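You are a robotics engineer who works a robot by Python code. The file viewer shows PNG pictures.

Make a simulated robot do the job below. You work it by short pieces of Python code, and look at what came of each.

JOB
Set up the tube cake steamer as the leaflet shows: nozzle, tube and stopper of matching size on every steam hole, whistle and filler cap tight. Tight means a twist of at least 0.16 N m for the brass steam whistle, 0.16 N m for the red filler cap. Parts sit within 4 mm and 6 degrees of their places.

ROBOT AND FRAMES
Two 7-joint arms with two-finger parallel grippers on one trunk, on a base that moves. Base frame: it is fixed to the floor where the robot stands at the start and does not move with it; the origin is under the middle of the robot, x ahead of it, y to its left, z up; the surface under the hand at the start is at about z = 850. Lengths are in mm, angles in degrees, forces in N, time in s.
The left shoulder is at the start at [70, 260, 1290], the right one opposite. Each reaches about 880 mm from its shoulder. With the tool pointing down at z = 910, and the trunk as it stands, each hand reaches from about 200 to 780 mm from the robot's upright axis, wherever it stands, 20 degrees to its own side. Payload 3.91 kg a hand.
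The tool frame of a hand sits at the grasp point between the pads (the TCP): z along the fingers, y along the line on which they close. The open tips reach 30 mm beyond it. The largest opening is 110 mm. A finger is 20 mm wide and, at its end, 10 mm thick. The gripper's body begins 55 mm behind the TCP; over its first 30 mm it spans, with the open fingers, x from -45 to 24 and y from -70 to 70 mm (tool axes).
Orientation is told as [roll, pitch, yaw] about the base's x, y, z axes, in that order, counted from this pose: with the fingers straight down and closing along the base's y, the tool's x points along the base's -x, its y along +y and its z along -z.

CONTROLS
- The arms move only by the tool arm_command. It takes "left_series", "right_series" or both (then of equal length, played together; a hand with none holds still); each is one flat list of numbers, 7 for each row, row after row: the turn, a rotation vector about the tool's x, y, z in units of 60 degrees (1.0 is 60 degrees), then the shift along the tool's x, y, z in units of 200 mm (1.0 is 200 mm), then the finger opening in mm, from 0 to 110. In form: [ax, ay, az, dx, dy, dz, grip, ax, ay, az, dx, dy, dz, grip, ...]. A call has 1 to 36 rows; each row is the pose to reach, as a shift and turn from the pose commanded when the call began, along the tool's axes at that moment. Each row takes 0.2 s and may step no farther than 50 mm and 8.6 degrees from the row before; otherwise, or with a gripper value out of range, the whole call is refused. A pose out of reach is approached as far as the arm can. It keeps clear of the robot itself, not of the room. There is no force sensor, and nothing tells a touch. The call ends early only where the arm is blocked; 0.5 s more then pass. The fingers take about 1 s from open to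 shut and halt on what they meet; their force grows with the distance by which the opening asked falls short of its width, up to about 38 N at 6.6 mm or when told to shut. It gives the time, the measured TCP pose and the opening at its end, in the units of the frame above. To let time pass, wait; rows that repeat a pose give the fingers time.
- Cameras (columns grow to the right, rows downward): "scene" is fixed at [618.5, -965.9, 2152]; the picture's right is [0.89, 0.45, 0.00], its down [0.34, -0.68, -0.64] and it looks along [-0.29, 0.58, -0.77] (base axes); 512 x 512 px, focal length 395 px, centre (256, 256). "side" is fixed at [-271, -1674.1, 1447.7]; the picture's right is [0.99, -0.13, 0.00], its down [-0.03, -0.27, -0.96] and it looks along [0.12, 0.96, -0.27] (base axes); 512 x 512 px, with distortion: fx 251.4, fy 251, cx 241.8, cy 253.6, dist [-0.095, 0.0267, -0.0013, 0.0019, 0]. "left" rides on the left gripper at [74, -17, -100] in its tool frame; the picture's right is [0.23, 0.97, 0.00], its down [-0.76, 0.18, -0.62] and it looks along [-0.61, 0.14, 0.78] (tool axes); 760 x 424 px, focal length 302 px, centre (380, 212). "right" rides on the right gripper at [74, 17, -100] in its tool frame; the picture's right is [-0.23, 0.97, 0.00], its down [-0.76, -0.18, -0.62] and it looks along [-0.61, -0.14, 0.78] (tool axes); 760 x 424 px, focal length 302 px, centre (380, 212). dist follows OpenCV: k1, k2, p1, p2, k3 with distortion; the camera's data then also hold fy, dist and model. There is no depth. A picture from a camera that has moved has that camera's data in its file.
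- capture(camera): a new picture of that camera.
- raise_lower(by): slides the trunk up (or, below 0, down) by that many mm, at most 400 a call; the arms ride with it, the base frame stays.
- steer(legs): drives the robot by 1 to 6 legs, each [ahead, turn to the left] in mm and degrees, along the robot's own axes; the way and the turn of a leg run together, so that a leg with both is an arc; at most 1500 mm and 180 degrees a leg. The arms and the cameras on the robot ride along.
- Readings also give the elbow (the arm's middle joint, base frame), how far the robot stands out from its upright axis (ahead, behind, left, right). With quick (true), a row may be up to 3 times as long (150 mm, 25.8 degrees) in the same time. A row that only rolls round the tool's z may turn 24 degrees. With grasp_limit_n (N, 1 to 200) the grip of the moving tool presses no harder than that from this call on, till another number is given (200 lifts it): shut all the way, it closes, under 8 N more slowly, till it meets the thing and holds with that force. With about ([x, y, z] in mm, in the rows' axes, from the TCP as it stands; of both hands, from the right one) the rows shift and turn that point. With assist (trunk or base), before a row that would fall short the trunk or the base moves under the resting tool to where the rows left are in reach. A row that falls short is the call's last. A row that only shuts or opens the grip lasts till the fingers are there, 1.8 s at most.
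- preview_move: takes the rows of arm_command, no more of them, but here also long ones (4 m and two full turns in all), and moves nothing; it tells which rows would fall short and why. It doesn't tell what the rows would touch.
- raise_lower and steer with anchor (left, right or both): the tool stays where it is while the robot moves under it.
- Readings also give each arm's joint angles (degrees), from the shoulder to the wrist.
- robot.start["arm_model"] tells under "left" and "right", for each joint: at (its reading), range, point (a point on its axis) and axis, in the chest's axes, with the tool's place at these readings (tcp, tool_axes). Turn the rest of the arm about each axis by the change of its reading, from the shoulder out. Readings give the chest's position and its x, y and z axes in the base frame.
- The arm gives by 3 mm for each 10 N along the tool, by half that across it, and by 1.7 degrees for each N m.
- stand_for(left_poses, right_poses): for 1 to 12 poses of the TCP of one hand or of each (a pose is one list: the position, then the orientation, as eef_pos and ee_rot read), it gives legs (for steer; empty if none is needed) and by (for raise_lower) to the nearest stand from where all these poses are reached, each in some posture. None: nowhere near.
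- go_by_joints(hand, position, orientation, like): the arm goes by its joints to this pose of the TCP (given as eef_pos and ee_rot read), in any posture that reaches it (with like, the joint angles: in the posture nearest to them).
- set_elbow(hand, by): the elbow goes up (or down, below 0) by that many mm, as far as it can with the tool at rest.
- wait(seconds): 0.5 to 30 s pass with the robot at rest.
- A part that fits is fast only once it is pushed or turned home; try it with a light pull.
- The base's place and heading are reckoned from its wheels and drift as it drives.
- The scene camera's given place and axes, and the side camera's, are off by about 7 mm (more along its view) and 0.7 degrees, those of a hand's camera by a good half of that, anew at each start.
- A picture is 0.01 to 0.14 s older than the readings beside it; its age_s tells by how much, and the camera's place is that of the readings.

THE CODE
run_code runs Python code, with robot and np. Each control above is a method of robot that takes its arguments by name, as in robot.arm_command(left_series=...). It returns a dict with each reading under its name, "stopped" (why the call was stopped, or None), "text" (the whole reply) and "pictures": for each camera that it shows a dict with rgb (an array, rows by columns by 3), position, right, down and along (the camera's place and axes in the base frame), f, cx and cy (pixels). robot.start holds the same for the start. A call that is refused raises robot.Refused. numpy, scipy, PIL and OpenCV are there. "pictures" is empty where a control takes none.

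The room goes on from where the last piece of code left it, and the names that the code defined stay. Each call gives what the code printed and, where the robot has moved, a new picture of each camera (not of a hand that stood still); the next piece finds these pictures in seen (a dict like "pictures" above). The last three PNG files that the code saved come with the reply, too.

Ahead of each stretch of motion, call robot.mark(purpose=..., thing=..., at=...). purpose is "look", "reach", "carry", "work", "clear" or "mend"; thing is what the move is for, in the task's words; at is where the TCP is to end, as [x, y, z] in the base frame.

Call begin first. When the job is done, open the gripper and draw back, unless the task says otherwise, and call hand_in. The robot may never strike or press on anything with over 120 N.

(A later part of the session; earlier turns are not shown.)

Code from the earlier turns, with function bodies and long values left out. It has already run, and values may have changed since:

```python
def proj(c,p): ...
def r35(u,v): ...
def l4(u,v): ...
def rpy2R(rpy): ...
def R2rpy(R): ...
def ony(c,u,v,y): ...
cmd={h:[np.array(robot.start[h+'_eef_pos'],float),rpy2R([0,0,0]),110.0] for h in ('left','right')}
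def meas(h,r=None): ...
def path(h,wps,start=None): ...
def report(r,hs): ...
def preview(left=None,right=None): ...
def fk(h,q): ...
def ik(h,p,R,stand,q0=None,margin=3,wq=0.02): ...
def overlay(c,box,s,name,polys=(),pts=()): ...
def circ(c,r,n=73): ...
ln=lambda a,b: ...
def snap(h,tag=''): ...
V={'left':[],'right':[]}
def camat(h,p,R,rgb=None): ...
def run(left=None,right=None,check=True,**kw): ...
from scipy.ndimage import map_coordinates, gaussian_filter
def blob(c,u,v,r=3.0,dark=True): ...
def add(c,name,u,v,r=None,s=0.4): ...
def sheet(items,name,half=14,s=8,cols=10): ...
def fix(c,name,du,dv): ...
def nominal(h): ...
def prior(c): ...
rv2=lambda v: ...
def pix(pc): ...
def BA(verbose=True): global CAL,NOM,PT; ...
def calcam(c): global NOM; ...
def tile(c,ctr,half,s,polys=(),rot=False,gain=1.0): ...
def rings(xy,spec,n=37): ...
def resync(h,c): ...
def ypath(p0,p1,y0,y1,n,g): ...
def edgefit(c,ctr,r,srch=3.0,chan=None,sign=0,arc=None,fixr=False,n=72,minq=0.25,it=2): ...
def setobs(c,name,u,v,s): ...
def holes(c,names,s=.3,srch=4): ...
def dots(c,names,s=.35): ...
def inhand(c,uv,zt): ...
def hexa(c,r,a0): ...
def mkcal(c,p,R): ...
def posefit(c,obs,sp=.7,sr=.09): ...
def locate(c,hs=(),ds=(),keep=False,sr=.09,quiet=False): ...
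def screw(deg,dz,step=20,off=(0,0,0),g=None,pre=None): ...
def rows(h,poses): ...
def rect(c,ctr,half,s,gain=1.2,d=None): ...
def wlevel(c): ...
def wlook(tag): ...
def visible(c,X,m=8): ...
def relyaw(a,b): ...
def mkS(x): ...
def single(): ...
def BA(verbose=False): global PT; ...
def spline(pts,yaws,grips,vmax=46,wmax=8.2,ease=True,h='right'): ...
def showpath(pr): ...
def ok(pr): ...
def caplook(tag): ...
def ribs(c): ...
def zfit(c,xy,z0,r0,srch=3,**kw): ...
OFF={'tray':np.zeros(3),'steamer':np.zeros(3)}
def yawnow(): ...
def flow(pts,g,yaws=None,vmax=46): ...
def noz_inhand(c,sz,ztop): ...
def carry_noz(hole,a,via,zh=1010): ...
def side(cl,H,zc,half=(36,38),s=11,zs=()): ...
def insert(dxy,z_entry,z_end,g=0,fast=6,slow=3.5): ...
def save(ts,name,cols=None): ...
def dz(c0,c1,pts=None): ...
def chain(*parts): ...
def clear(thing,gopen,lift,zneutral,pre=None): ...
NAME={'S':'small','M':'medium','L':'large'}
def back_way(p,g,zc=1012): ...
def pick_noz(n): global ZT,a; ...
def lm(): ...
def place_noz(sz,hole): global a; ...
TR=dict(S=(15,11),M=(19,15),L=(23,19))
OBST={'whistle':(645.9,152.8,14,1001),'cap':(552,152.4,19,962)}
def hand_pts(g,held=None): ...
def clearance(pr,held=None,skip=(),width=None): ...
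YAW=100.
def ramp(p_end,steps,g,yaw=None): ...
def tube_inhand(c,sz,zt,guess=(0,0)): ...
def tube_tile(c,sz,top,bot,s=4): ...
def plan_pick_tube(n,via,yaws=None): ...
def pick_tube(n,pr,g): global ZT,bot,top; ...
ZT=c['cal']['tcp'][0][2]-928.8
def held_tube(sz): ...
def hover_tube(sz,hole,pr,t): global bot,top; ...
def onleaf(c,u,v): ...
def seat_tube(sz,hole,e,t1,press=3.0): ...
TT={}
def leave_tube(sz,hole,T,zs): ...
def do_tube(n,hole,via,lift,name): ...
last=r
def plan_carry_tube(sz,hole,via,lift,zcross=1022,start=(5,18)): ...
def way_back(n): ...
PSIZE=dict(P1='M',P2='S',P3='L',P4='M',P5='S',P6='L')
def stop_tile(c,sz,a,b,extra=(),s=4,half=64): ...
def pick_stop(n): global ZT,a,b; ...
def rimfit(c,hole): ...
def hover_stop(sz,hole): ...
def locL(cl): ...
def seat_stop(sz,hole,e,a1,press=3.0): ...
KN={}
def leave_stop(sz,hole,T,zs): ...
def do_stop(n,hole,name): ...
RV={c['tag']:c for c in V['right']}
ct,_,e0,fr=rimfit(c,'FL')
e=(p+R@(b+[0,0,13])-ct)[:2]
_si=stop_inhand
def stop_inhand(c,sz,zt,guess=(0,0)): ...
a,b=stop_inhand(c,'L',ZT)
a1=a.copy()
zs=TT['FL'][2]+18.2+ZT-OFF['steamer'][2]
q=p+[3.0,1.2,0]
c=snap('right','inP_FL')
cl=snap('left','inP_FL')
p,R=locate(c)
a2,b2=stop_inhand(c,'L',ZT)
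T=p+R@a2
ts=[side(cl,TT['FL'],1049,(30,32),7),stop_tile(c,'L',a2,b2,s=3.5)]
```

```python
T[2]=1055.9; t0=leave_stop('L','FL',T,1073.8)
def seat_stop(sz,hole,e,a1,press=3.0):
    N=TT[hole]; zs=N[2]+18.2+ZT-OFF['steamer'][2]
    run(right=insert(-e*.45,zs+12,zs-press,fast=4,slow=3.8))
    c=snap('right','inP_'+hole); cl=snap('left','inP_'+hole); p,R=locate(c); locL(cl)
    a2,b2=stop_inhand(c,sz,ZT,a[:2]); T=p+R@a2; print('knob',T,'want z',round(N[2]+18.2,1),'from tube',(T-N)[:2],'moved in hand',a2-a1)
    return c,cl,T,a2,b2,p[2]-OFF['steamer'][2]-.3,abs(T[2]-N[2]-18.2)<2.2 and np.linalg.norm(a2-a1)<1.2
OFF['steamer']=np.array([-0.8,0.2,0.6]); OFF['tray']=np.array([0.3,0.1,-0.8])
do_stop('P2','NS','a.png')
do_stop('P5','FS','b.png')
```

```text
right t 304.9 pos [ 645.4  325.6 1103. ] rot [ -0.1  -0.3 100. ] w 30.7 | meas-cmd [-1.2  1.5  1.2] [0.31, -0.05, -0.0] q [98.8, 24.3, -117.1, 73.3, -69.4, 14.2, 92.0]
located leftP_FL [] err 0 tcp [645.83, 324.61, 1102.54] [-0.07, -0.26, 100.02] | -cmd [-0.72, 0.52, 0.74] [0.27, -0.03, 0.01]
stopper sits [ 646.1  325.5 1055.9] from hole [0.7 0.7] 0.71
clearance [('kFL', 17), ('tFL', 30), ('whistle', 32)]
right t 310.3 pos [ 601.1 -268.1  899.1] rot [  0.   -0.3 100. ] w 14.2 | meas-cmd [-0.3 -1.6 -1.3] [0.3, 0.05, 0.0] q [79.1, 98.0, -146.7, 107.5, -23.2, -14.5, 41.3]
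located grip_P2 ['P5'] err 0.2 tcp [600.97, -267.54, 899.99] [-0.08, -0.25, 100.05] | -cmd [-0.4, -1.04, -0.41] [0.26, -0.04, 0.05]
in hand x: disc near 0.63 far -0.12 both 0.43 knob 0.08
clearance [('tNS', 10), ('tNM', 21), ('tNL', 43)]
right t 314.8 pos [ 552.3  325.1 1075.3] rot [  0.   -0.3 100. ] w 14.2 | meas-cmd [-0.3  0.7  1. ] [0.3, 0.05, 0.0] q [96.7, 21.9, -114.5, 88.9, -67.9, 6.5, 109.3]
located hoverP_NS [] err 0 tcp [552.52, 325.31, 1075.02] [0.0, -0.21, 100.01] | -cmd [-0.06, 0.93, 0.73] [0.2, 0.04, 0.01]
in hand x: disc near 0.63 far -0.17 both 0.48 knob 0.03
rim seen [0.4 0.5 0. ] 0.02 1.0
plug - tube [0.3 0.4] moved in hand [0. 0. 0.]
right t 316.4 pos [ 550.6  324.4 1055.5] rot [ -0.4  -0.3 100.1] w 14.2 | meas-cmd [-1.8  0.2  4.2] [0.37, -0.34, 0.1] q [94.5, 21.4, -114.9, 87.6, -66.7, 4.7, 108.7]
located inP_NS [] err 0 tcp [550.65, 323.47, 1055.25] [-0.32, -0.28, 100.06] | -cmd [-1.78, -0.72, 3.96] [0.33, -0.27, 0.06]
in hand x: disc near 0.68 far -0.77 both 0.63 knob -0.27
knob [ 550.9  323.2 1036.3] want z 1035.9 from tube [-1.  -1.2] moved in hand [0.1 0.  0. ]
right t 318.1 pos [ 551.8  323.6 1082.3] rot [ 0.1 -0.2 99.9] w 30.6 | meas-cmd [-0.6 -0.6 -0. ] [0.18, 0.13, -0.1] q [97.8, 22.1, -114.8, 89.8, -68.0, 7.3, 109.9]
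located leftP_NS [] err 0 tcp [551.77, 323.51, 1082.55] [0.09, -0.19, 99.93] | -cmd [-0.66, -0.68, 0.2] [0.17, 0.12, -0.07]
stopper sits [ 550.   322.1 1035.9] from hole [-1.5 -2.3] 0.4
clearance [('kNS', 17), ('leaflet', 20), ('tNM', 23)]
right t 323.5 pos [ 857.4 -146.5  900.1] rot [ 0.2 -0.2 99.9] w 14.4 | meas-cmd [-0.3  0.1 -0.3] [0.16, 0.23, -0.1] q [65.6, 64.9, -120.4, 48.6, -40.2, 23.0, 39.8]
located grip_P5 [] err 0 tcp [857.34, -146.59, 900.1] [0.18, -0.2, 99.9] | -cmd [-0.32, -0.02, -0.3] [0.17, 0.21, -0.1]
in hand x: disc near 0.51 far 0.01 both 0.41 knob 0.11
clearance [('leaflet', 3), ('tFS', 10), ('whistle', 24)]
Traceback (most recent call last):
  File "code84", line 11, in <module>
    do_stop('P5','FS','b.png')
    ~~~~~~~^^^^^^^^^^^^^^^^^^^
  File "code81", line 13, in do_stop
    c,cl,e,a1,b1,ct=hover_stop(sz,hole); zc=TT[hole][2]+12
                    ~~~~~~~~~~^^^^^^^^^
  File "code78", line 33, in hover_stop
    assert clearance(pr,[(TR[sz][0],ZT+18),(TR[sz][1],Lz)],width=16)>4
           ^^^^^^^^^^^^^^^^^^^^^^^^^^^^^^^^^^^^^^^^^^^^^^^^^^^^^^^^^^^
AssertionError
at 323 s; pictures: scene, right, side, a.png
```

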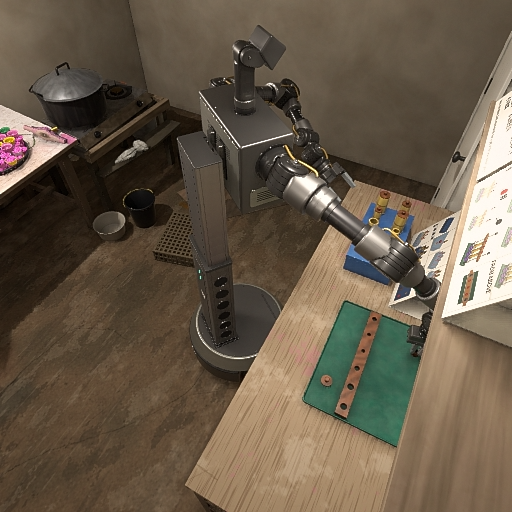

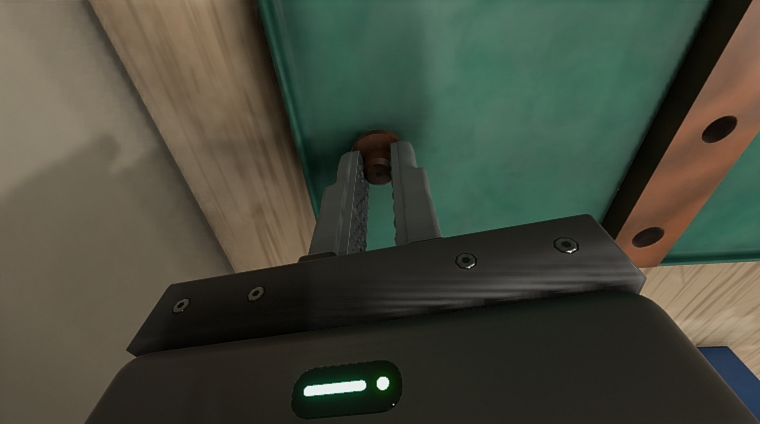

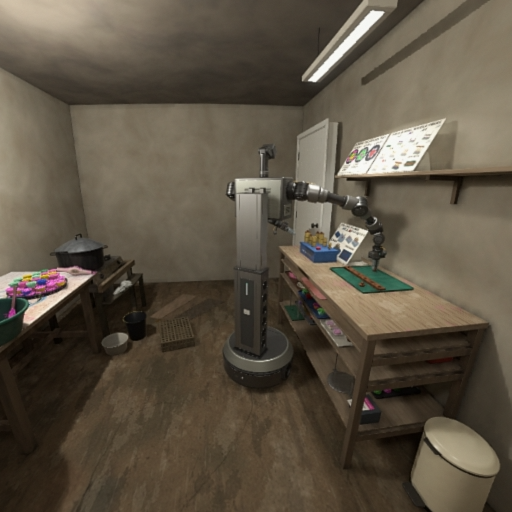

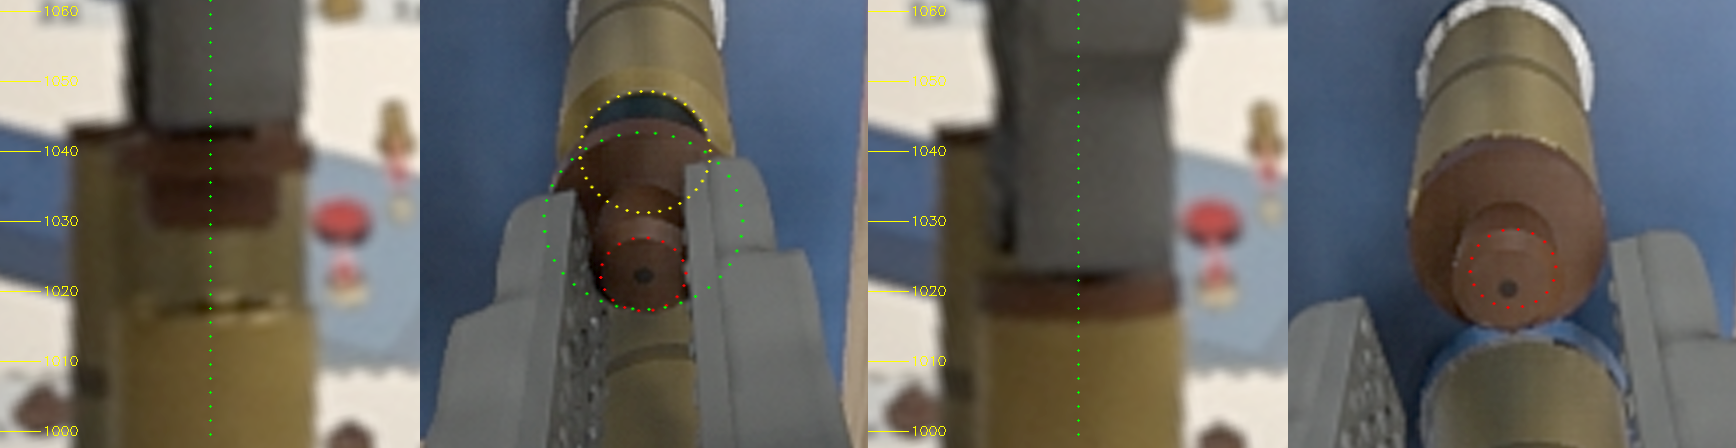

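```python
def hover_stop(sz,hole):
    p=cmd['right'][0]; N=TT[hole]; Lz=ZT+27.2; zc=max(1051+Lz if N[1]>300 else 0,N[2]+19+Lz)
    t=N+[0,0,11+Lz]-rpy2R([0,0,YAW])@np.array([b[0],b[1],0])-OFF['steamer']
    v=[[p[0],p[1],945]]+([[p[0],p[1]+50,968]] if p[1]<-250 else [])+[[min(700,(p[0]+N[0])/2),-35,1015],[N[0]*.8+125,110,zc-14],[N[0],185 if N[1]<300 else 205,zc]]
    pr=chain(ramp(p,[5,18],0),lambda:flow(v+[t+[0,0,5]],0),ramp(t,[1.5,0],0))
    assert clearance(pr,[(TR[sz][0],ZT+18),(TR[sz][1],Lz)],width=16)>4
    robot.mark(purpose='carry',thing=NAME[sz]+' stopper',at=[t[0],t[1],N[2]+18.2+ZT])
    run(right=pr)
    c=snap('right','hoverP_'+hole); cl=snap('left','hoverP_'+hole); p,R=locate(c); locL(cl)
    a1,b1=stop_inhand(c,sz,ZT,a[:2]); ct,_,e0,fr=rimfit(c,hole); print('rim seen',ct-N,round(e0,2),round(fr,2))
    e=(p+R@(b+[0,0,13])-ct)[:2]; print('plug - tube',e,'moved in hand',a1-a)
    return c,cl,e,a1,b1,ct
def finish_stop(sz,hole,name):
    c,cl,e,a1,b1,ct=hover_stop(sz,hole); zc=TT[hole][2]+12
    ts=[side(cl,TT[hole],zc,(30,32),7),stop_tile(c,sz,a1,b1,rings(ct,[(TR[sz][1],ct[2])]),3.5)]
    if np.linalg.norm(e)>2.4 or np.linalg.norm(a1-a)>1 or np.linalg.norm(ct-TT[hole])>2.5: save(ts,name); raise RuntimeError('look first')
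    c,cl,T,a2,b2,zs,good=seat_stop(sz,hole,e,a1); ts+=[side(cl,TT[hole],zc,(30,32),7)]
    if not good: save(ts+[stop_tile(c,sz,a2,b2,s=3.5)],name); raise RuntimeError('not seated')
    save(ts+[leave_stop(sz,hole,T,zs)],name)
finish_stop('S','FS','a.png')
c=pick_stop('P1'); assert 13<last['right_width']<17.5 and abs(a[0])<3
TT['NM'][:2]-=[0.2,0.4]
finish_stop('M','NM','b.png')
```

```text
clearance [('tFS', 10), ('whistle', 24), ('leaflet', 24)]
right t 327.3 pos [ 645.7  245.7 1075.6] rot [ 0.2 -0.2 99.9] w 14.4 | meas-cmd [-0.5  1.5  1.2] [0.16, 0.23, -0.1] q [87.9, 38.6, -99.5, 87.7, -78.9, -1.1, 91.5]
located hoverP_FS [] err 0 tcp [645.24, 245.72, 1075.31] [0.14, -0.2, 99.92] | -cmd [-0.95, 1.51, 0.9] [0.17, 0.17, -0.08]
in hand x: disc near 0.66 far -0.39 both 0.66 knob -0.29
rim seen [0.1 0.5 0. ] 0.12 1.0
plug - tube [-0.4  1. ] moved in hand [0.2 0.  0. ]
right t 329.0 pos [ 644.1  244.2 1056.5] rot [ 0.1 -0.3 99.9] w 14.4 | meas-cmd [-2.3  0.4  5.1] [0.28, 0.15, -0.1] q [85.8, 38.4, -99.9, 86.5, -77.0, -2.5, 90.5]
located inP_FS [] err 0 tcp [644.58, 243.97, 1055.93] [0.05, -0.33, 99.89] | -cmd [-1.78, 0.2, 4.53] [0.32, 0.1, -0.11]
in hand x: disc near 0.41 far -0.64 both 0.21 knob -0.29
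knob [ 644.6  244.1 1036.8] want z 1035.9 from tube [-0.9 -0.1] moved in hand [-0.4  0.   0. ]
right t 330.8 pos [ 644.9  244.1 1084.4] rot [ 0.2 -0.3 99.9] w 30.5 | meas-cmd [-1.5  0.3  1.4] [0.26, 0.25, -0.1] q [88.4, 39.1, -98.5, 88.7, -80.2, -0.9, 92.0]
located leftP_FS [] err 0 tcp [644.9, 243.53, 1084.19] [0.14, -0.31, 99.93] | -cmd [-1.46, -0.24, 1.16] [0.28, 0.19, -0.06]
stopper sits [ 644.8  243.9 1035.9] from hole [-0.8 -0.8] 0.74
clearance [('kFS', 15), ('tFS', 27), ('whistle', 29)]
right t 335.8 pos [ 614.7 -385.9  899.2] rot [ 0.2 -0.1 99.9] w 14.2 | meas-cmd [-1.  -0.1 -1.2] [0.06, 0.21, -0.1] q [61.6, 98.0, -147.6, 92.0, -4.3, 1.9, 35.5]
located grip_P1 [] err 0 tcp [615.05, -386.46, 899.06] [0.13, -0.1, 99.86] | -cmd [-0.65, -0.63, -1.34] [0.08, 0.14, -0.14]
in hand x: disc near 0.53 far 0.43 both 0.48 knob 0.03
clearance [('tNM', 10), ('kNS', 51), ('tNS', 51)]
right t 340.3 pos [ 551.6  246.6 1085.2] rot [ 0.2 -0.1 99.9] w 14.2 | meas-cmd [-1.6  0.7  1.8] [0.06, 0.21, -0.1] q [95.5, 33.0, -111.9, 105.6, -70.5, -0.5, 114.1]
located hoverP_NM [] err 0 tcp [551.28, 246.14, 1084.94] [0.17, -0.02, 99.87] | -cmd [-1.96, 0.23, 1.58] [-0.01, 0.17, -0.13]
in hand x: disc near 0.43 far 0.48 both 0.43 knob -0.57
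rim seen [-0.9 -1.1  0. ] 0.11 1.0
plug - tube [-0.4  1.1] moved in hand [-0.1  0.   0. ]
right t 341.9 pos [ 552.1  245.9 1065.5] rot [ 0.1 -0.2 99.9] w 14.2 | meas-cmd [-1.3  0.5  5.1] [0.18, 0.13, -0.1] q [92.9, 32.7, -112.4, 104.0, -69.1, -2.5, 112.7]
located inP_NM [] err 0 tcp [552.18, 245.75, 1065.25] [0.05, -0.18, 99.9] | -cmd [-1.26, 0.33, 4.9] [0.17, 0.08, -0.1]
in hand x: disc near 0.18 far 0.48 both 0.38 knob -0.57
knob [ 552.2  245.6 1047.2] want z 1045.9 from tube [-0.3 -0.2] moved in hand [-0.  0.  0.]
right t 343.8 pos [ 552.   246.3 1093.7] rot [ 0.2 -0.2 99.9] w 30.6 | meas-cmd [-1.4  0.9  1.3] [0.16, 0.23, -0.1] q [95.9, 33.4, -110.8, 106.2, -71.7, -0.1, 114.3]
located leftP_NM [] err 0 tcp [552.16, 245.83, 1093.63] [0.11, -0.17, 99.91] | -cmd [-1.28, 0.41, 1.28] [0.15, 0.14, -0.09]
stopper sits [ 551.9  246.4 1045.9] from hole [0.2 2. ] 0.86
at 344 s; pictures: scene, right, side, a.png, b.png
```

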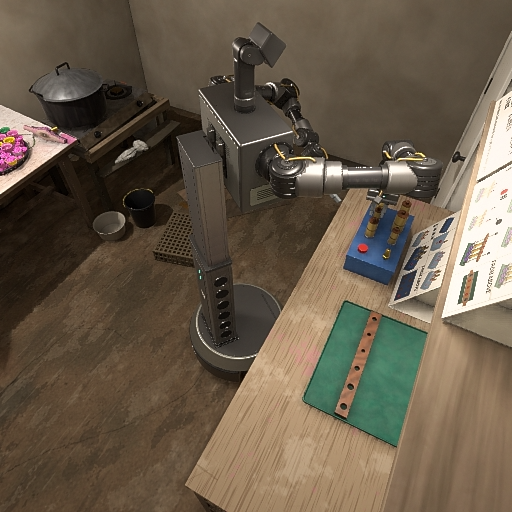

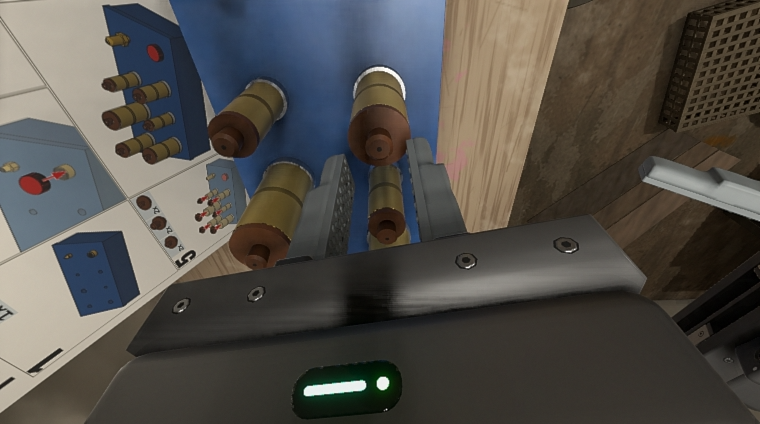

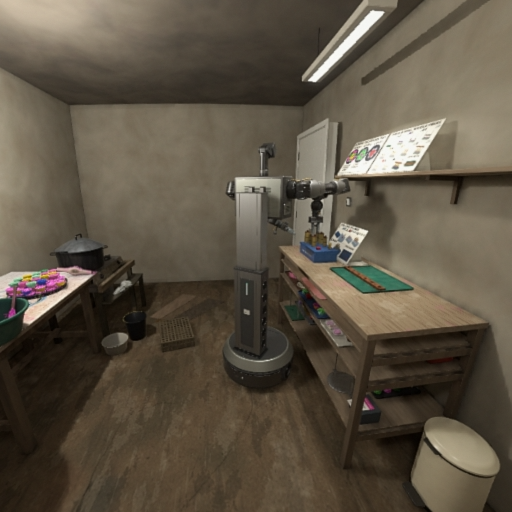

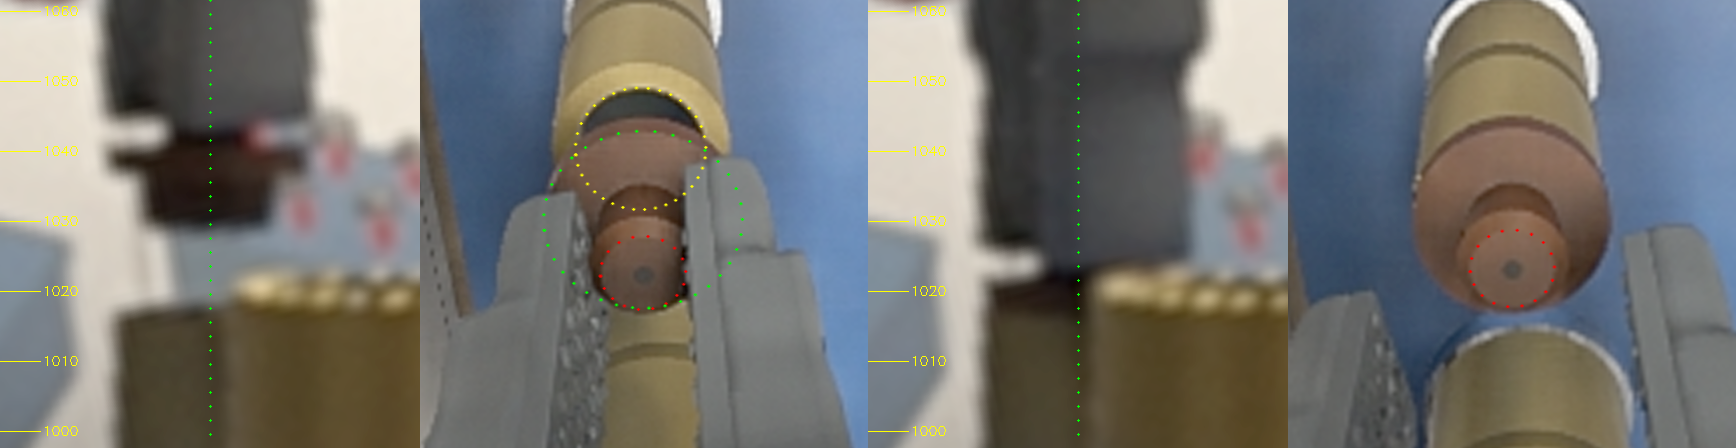

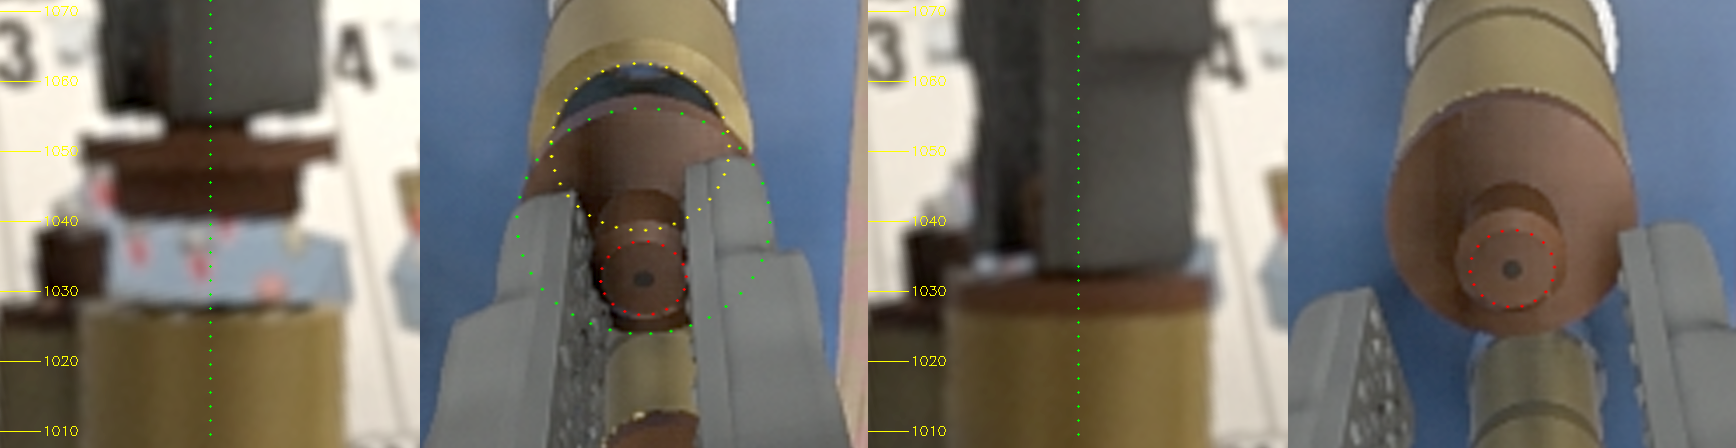

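```python
print(OBST)
for pts,g in [([[552,222,1112],[540,120,1135],[520,40,1135]],[50,110,110]),([[552,222,1112],[540,90,1130]],[50,110]),([[550,225,1115],[520,110,1140]],[50,110])]:
    pr=flow(pts,g)
    print(len(pr), ok(pr)); clearance(pr)
    print([ (np.round(p[0]).tolist(), round(p[2])) for p in pr])
print({k:v for k,v in last.items() if k not in ('pictures','text')})
```

```text
{'whistle': (645.9, 152.8, 14, 1001), 'cap': (552, 152.4, 19, 962), 'nNM': (np.float64(551.6795741562805), np.float64(244.43239539384402), 21.1, 964.1), 'nFS': (np.float64(645.6061123476578), np.float64(244.73227323609584), 17.05, 964.1), 'nNS': (np.float64(551.4472282746021), np.float64(324.4556230305609), 17.05, 964.1), 'nFM': (np.float64(645.1894108487468), np.float64(404.7172739770021), 21.1, 964.1), 'nNL': (np.float64(551.222421498522), np.float64(404.5061330510684), 25.05, 964.1), 'nFL': (np.float64(645.3899594474692), np.float64(324.75904087869367), 25.05, 964.1), 'tFM': (np.float64(646.3744328348372), np.float64(404.37576081928614), 19, np.float64(1031.7)), 'tNL': (np.float64(550.1475009042622), np.float64(404.80337314652394), 23, np.float64(1041.7)), 'tFL': (np.float64(646.3782374908471), np.float64(324.1825655910565), 23, np.float64(1041.7)), 'tNS': (np.float64(551.8622517639153), np.float64(324.3619944026537), 15, np.float64(1021.6999999999999)), 'tFS': (np.float64(645.4762730911215), np.float64(244.2096138947307), 15, np.float64(1021.6999999999999)), 'tNM': (np.float64(552.539744683297), np.float64(245.84067024097803), 19, np.float64(1031.7)), 'kFM': (np.float64(645.5959350655137), np.float64(404.6567607213848), 8, np.float64(1045.9)), 'kNL': (np.float64(550.0083089492163), np.float64(405.8315533789174), 8, np.float64(1055.9)), 'kFL': (np.float64(646.0915575374527), np.float64(325.4854278694514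), 8, np.float64(1055.9)), 'kNS': (np.float64(549.9538781099897), np.float64(322.1395319695663), 8, np.float64(1035.8999999999999)), 'kFS': (np.float64(644.8348047673815), np.float64(243.94947469042276), 8, np.float64(1035.8999999999999)), 'kNM': (np.float64(551.8501441737892), np.float64(246.44726339560958), 8, np.float64(1045.9))}
6 (False, 'right hand would fall short: row 6 (row 6: joint 3, 4 at its end (1 is at the shoulder); short by 18.0 mm and 0.0 degrees; the last pose is in reach with the trunk moved by -200.0 mm; with assist the robot looks for a place from which the rows are in reach)')
clearance [('kNM', 26), ('tNM', 34), ('kFS', 49)]
[([552.0, 228.0, 1105.0], 50), ([548.0, 189.0, 1119.0], 110), ([543.0, 146.0, 1129.0], 110), ([536.0, 103.0, 1135.0], 110), ([525.0, 61.0, 1135.0], 110), ([520.0, 40.0, 1135.0], 110)]
5 (True, 'every row is in reach')
clearance [('kNM', 26), ('tNM', 34), ('kFS', 47)]
[([552.0, 229.0, 1104.0], 50), ([549.0, 192.0, 1116.0], 110), ([545.0, 150.0, 1122.0], 110), ([542.0, 110.0, 1127.0], 110), ([540.0, 90.0, 1130.0], 110)]
5 (True, 'every row is in reach')
clearance [('kNM', 26), ('tNM', 34), ('kFS', 49)]
[([551.0, 233.0, 1105.0], 50), ([544.0, 201.0, 1120.0], 110), ([534.0, 163.0, 1128.0], 110), ([524.0, 127.0, 1136.0], 110), ([520.0, 110.0, 1140.0], 110)]
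{'stopped': None, 't': 343.8, 'left_eef_pos': [383.7, 332.4, 1063.4], 'left_ee_rot': [-0.3, -59.0, -11.4], 'left_width': 110.2, 'left_joint angles': [70.2, 22.3, -112.6, 111.4, 1.3, -32.5, 75.0], 'left_elbow': [2.7, 549.5, 1279.2], 'right_eef_pos': [552.0, 246.3, 1093.7], 'right_ee_rot': [0.2, -0.2, 99.9], 'right_width': 30.6, 'right_joint angles': [95.9, 33.4, -110.8, 106.2, -71.7, -0.1, 114.3], 'right_elbow': [651.1, 47.6, 1435.4], "right joints allow a turn about the tool's z of": [60.0, -290.0], 'trunk travel left (down, up)': [-921.0, 19.0], 'robot x, y, heading': [51.7, -3.4, 52.2], 'stands out': [557.0, 284.0, 448.0, 518.0], 'chest position': [53.4, -0.2, 1410.6], 'chest axes': [[0.6113, 0.7914, -0.0003], [-0.7914, 0.6113, 0.0001], [0.0002, 0.0002, 1.0]]}
at 344 s; pictures: scene, side
```

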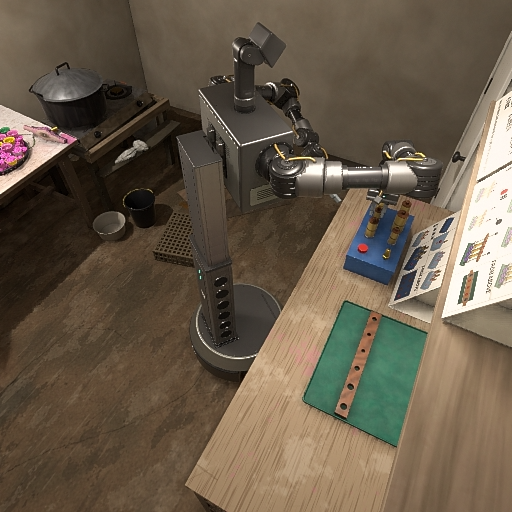

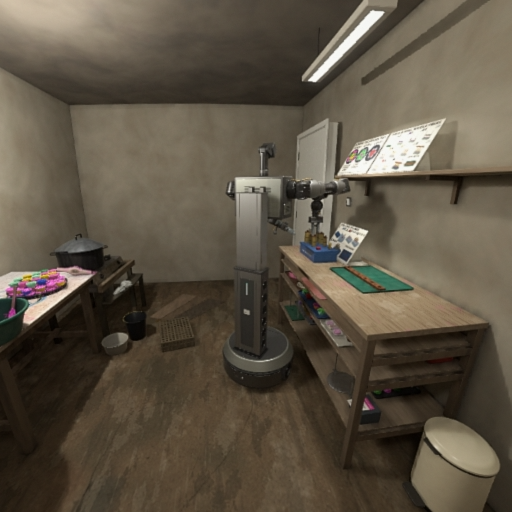

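```python
pr=flow([[550,225,1115],[520,110,1140]],[50,110])
robot.mark(purpose='clear',thing='tube cake steamer',at=[520,110,1140])
r=run(right=pr)
print(r['text'])
c=snap('right','final'); cl=snap('left','final')
from PIL import Image
Image.fromarray(c['rgb']).resize((1520,848),Image.LANCZOS).save('a.png')
Image.fromarray(cl['rgb']).resize((1520,848),Image.LANCZOS).save('b.png')
```

```text
right t 345.2 pos [ 518.8  109.4 1141.1] rot [-0.1 -0.2 99.9] w 110.4 | meas-cmd [-1.2 -0.6  1.1] [0.21, -0.06, -0.1] q [107.8, 47.6, -117.0, 138.7, -72.1, -2.4, 130.3]
t: 345.2
left_eef_pos: [383.5, 332.3, 1063.5]
left_ee_rot: [-0.3, -59.0, -11.5]
left_width: 110.2
left_joint angles: [70.2, 22.3, -112.6, 111.4, 1.3, -32.5, 75.0]
left_elbow: [2.7, 549.5, 1279.2]
right_eef_pos: [518.8, 109.4, 1141.1]
right_ee_rot: [-0.1, -0.2, 99.9]
right_width: 110.4
right_joint angles: [107.8, 47.6, -117.0, 138.7, -72.1, -2.4, 130.3]
right_elbow: [671.1, -49.6, 1481.2]
right joints allow a turn about the tool's z of: [40.0, -300.0]
trunk travel left (down, up): [-921.0, 19.0]
robot x, y, heading: [51.7, -3.4, 52.2]
stands out: [536.0, 284.0, 448.0, 598.0]
chest position: [53.2, -0.2, 1410.6]
chest axes: [[0.6112, 0.7914, -0.0002], [-0.7914, 0.6112, 0.0], [0.0001, 0.0001, 1.0]]
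at 345 s; pictures: scene, right, side, a.png, b.png
```

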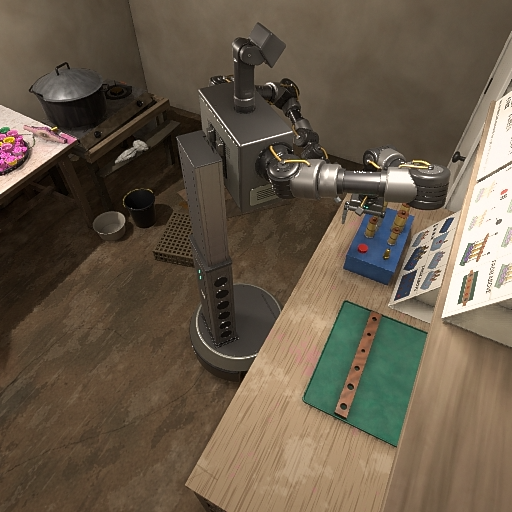

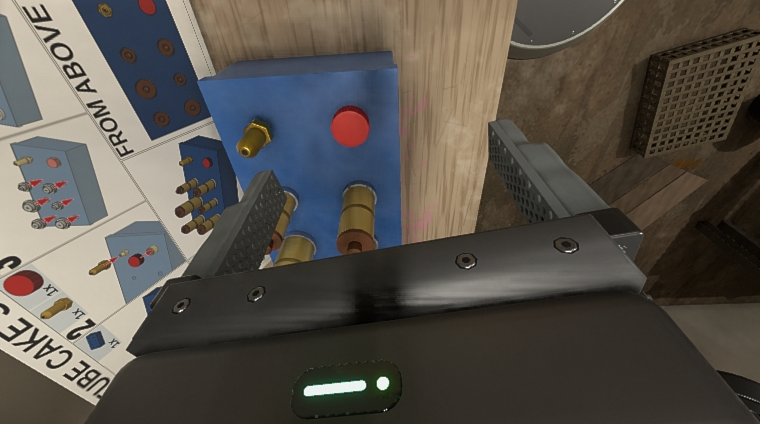

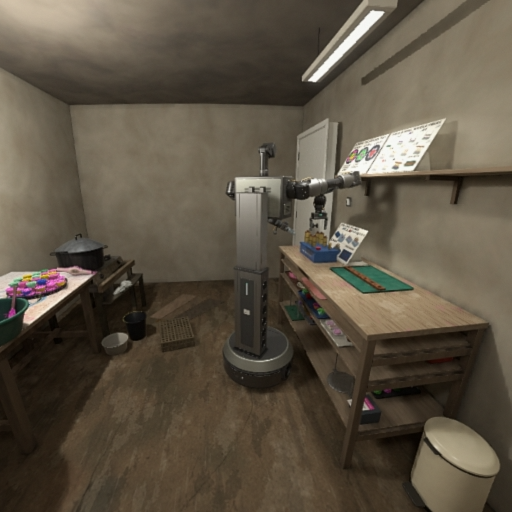

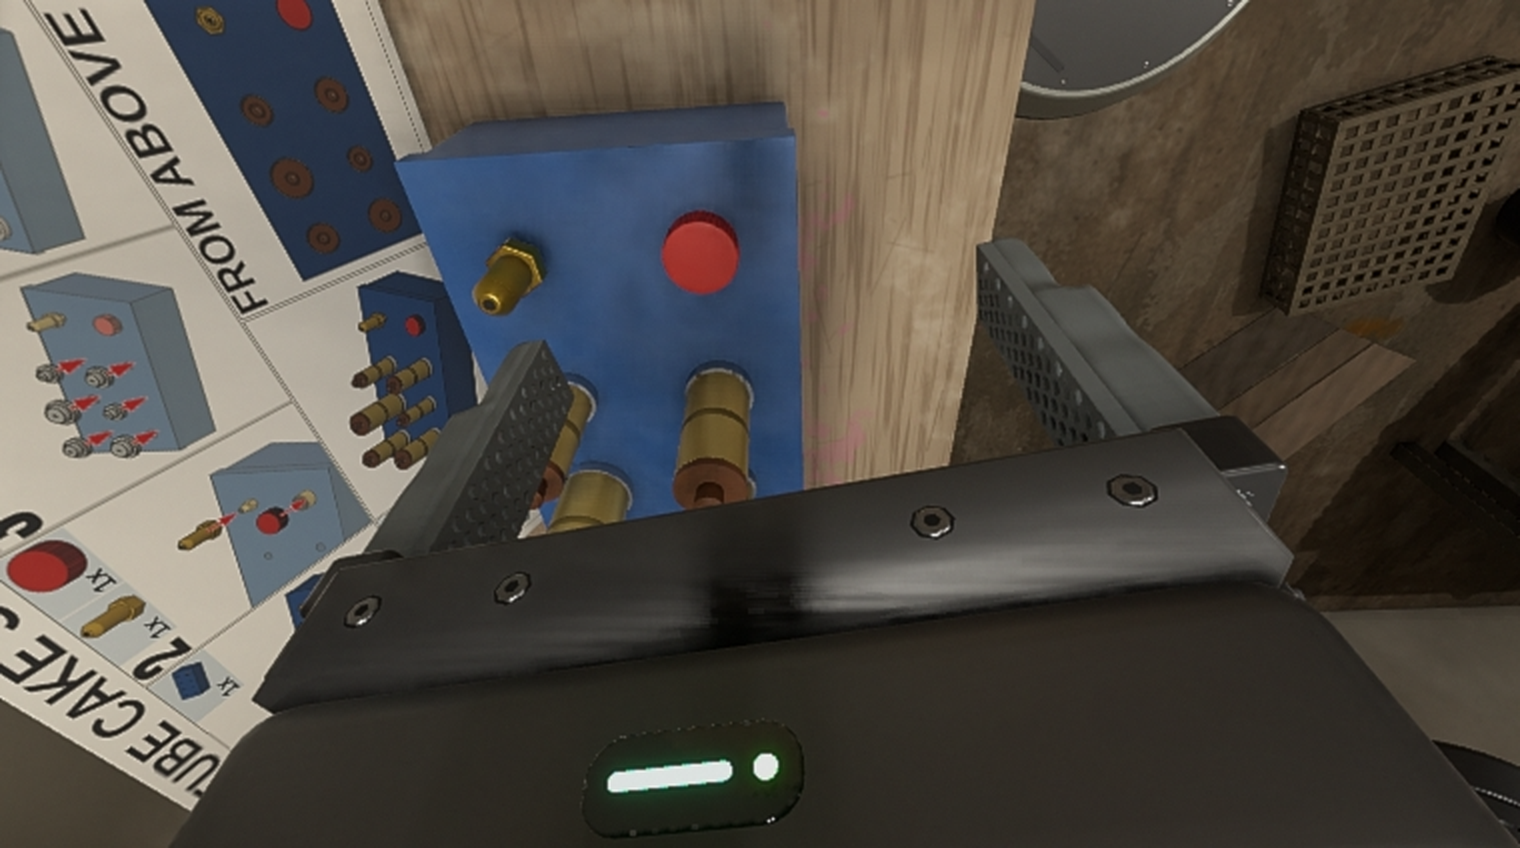

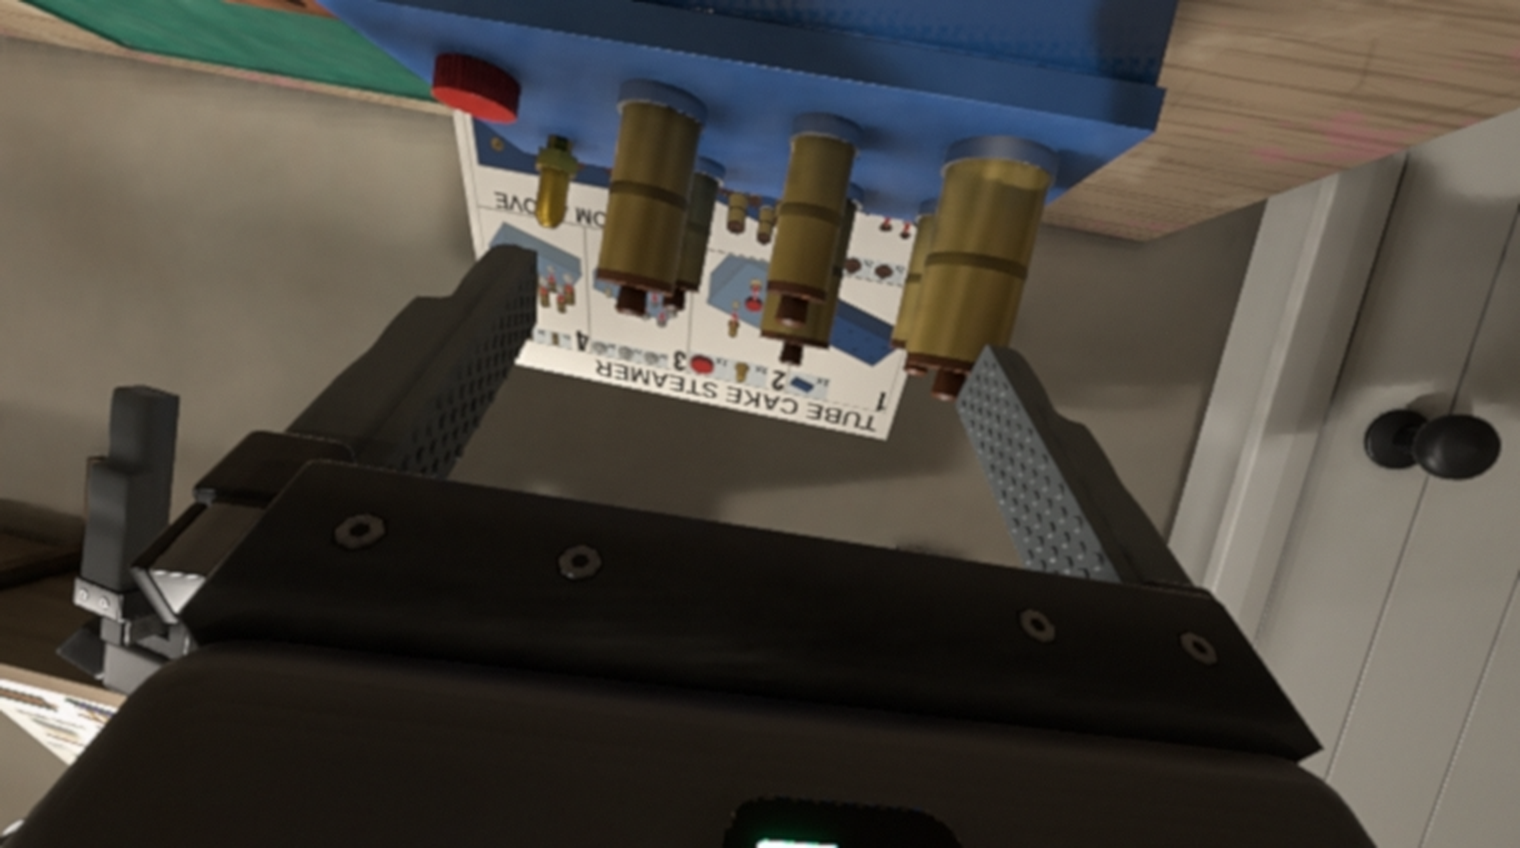

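```python
im=Image.fromarray(cl['rgb']).crop((200,10,560,220)).rotate(180).resize((1800,1050),Image.LANCZOS)
a=np.asarray(im).astype(float); a=255*(a/255)**0.7
Image.fromarray(a.astype(np.uint8)).save('a.png')
im=Image.fromarray(c['rgb']).crop((0,0,420,300)).resize((1680,1200),Image.LANCZOS)
im.save('b.png')
```

```text
at 345 s; pictures: a.png, b.png
```

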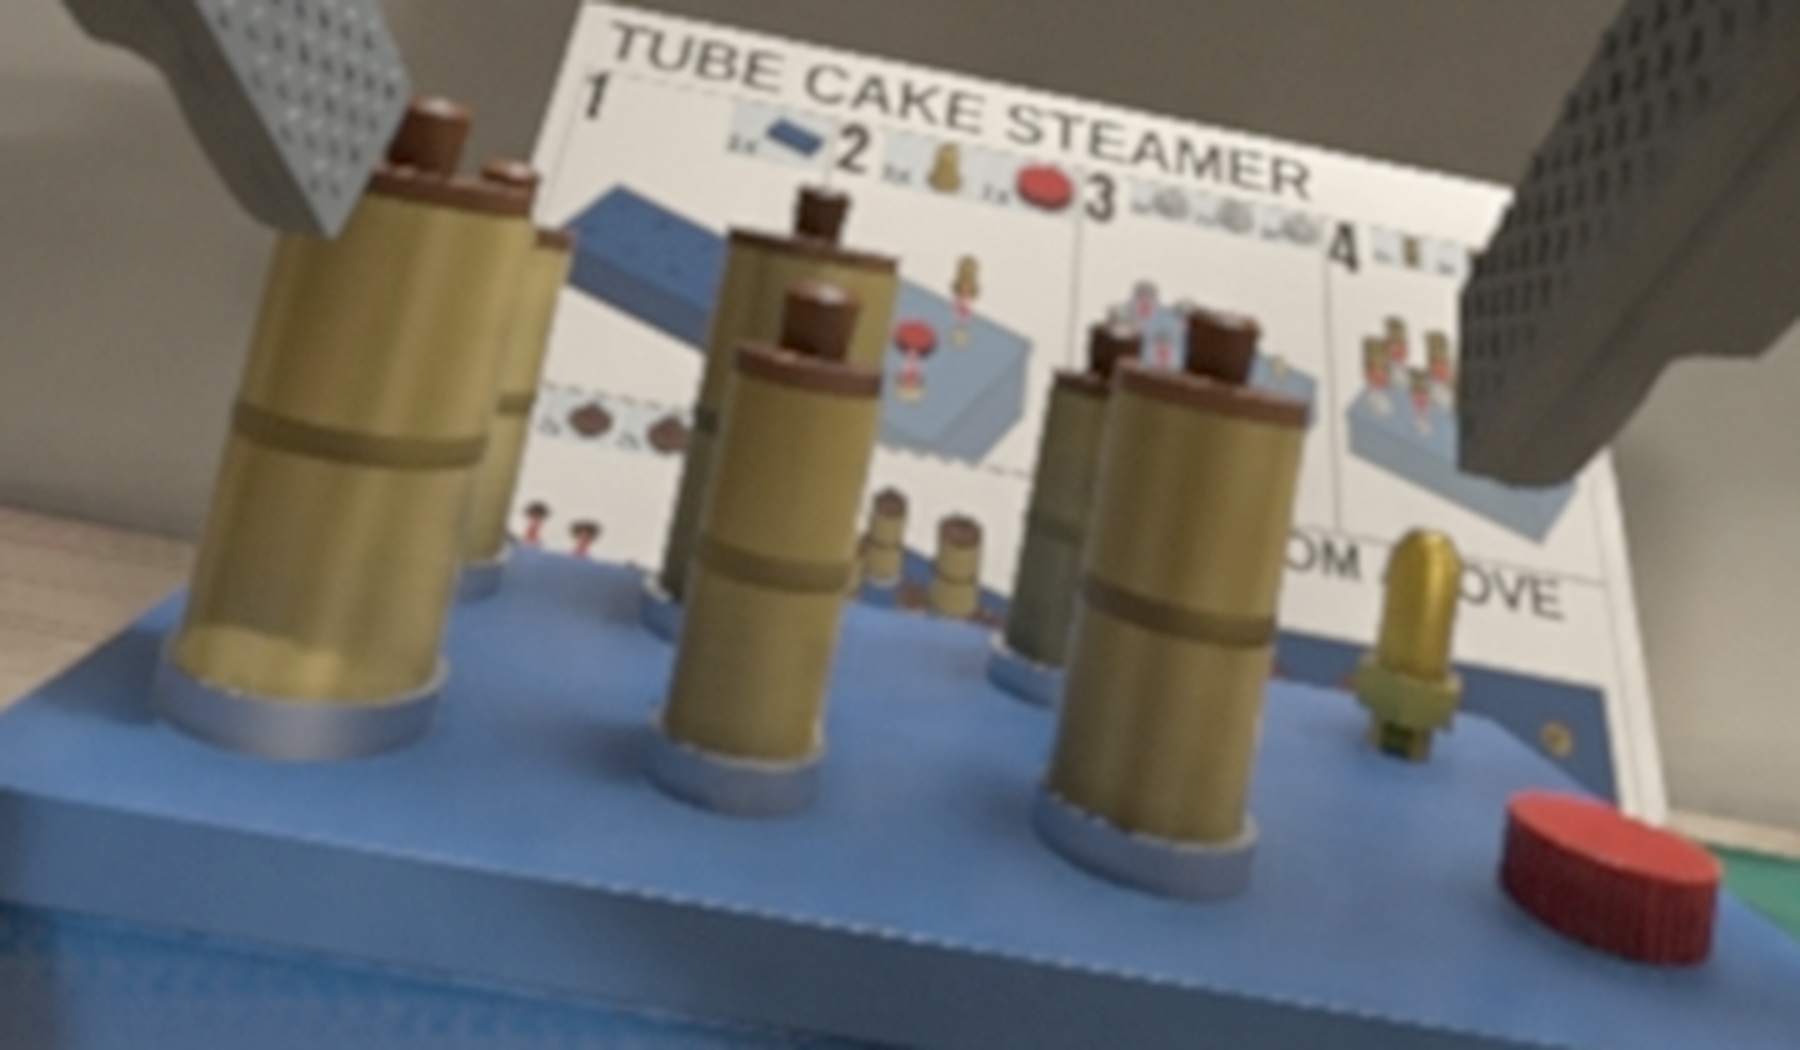

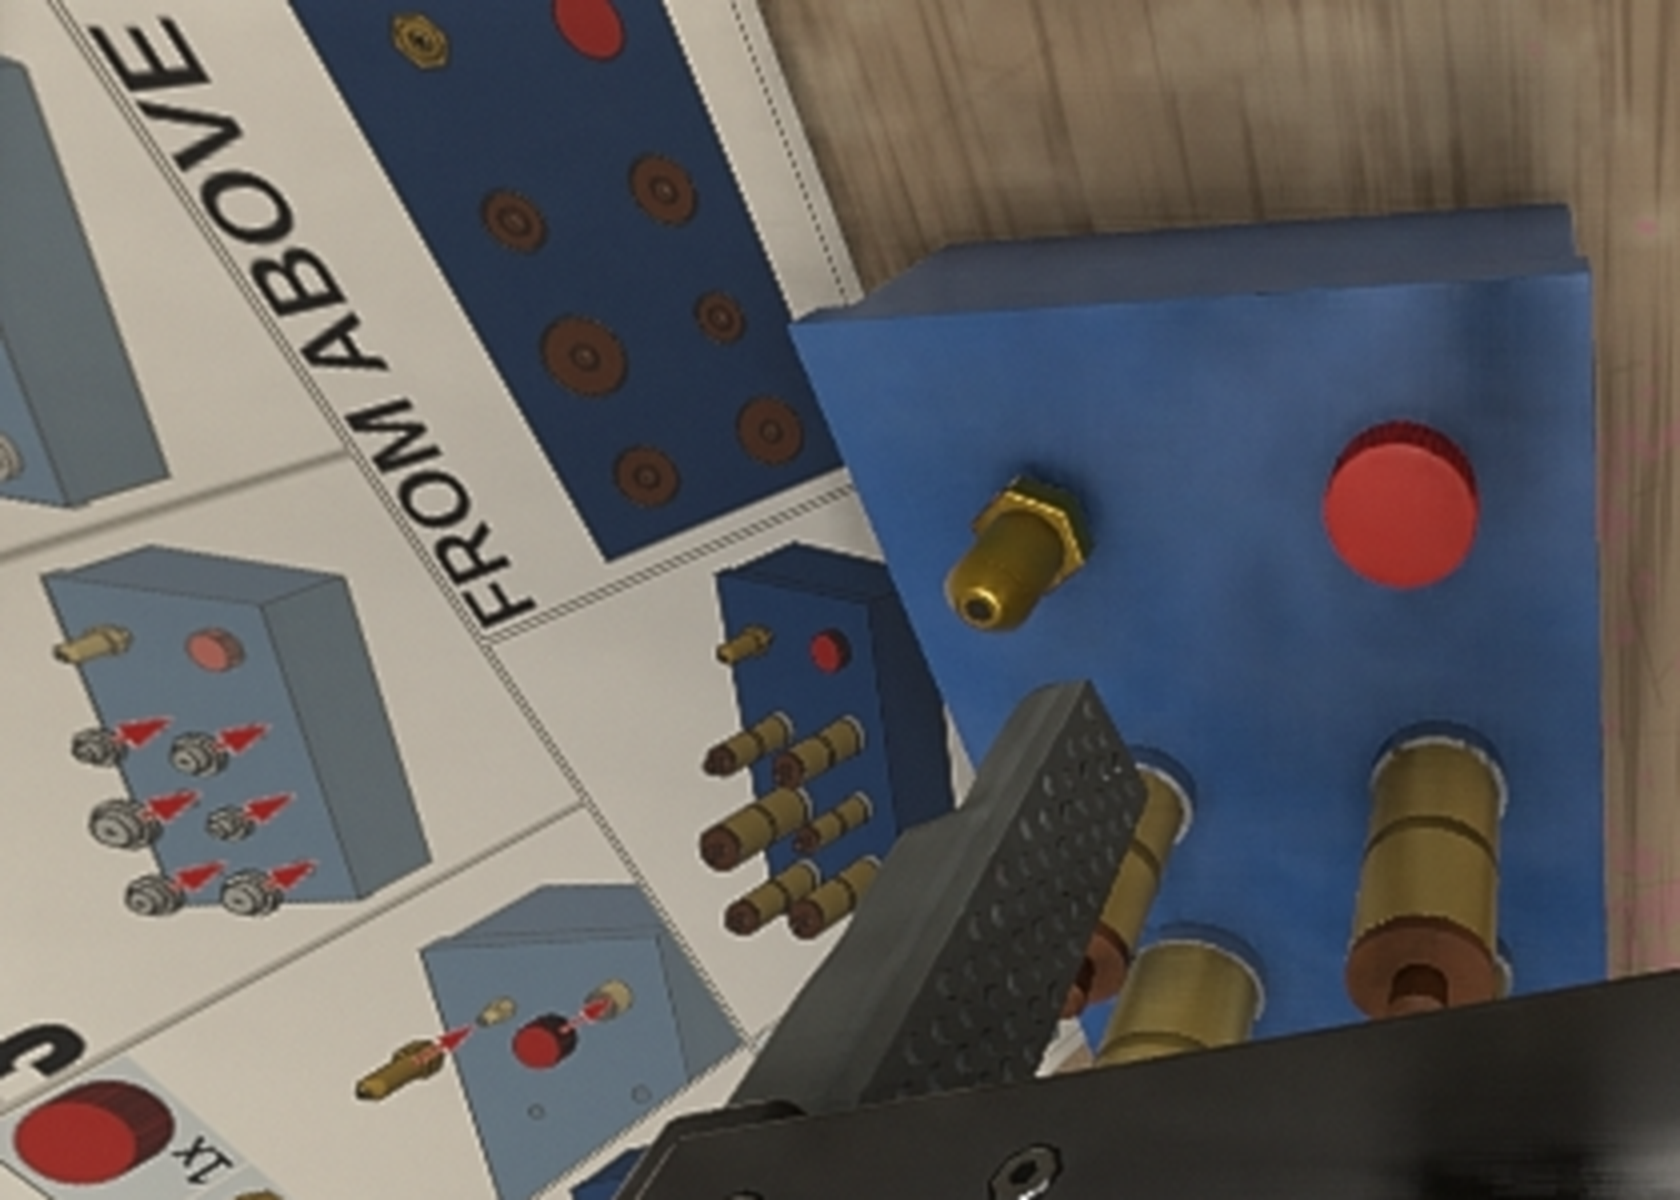

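```python
print(locL(cl))
ts=[]
for h in ['NL','FM','NS','FL','NM','FS']:
    ts.append(side(cl,PT[h],1000,(34,66),4.5,zs=(943.6,TT[h][2] if len(TT[h])>2 else 0,KN[h][2])))
save(ts,'a.png')
```

```text
(array([-0.1, -0.3,  0.2, -0. , -0.1, -0. ]), np.int64(59))
at 345 s; pictures: a.png
```

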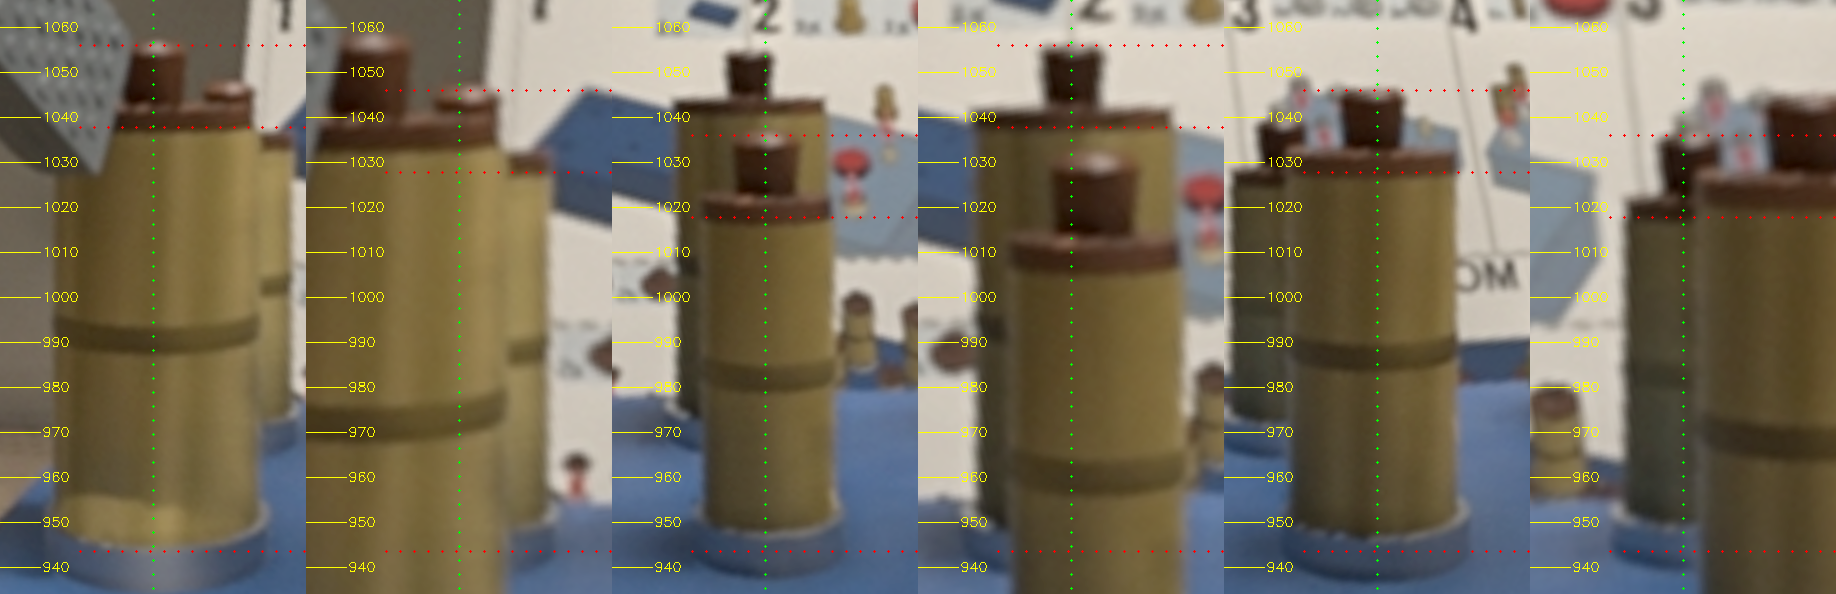

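Request:
hand_in()

```text
Handed in.
```

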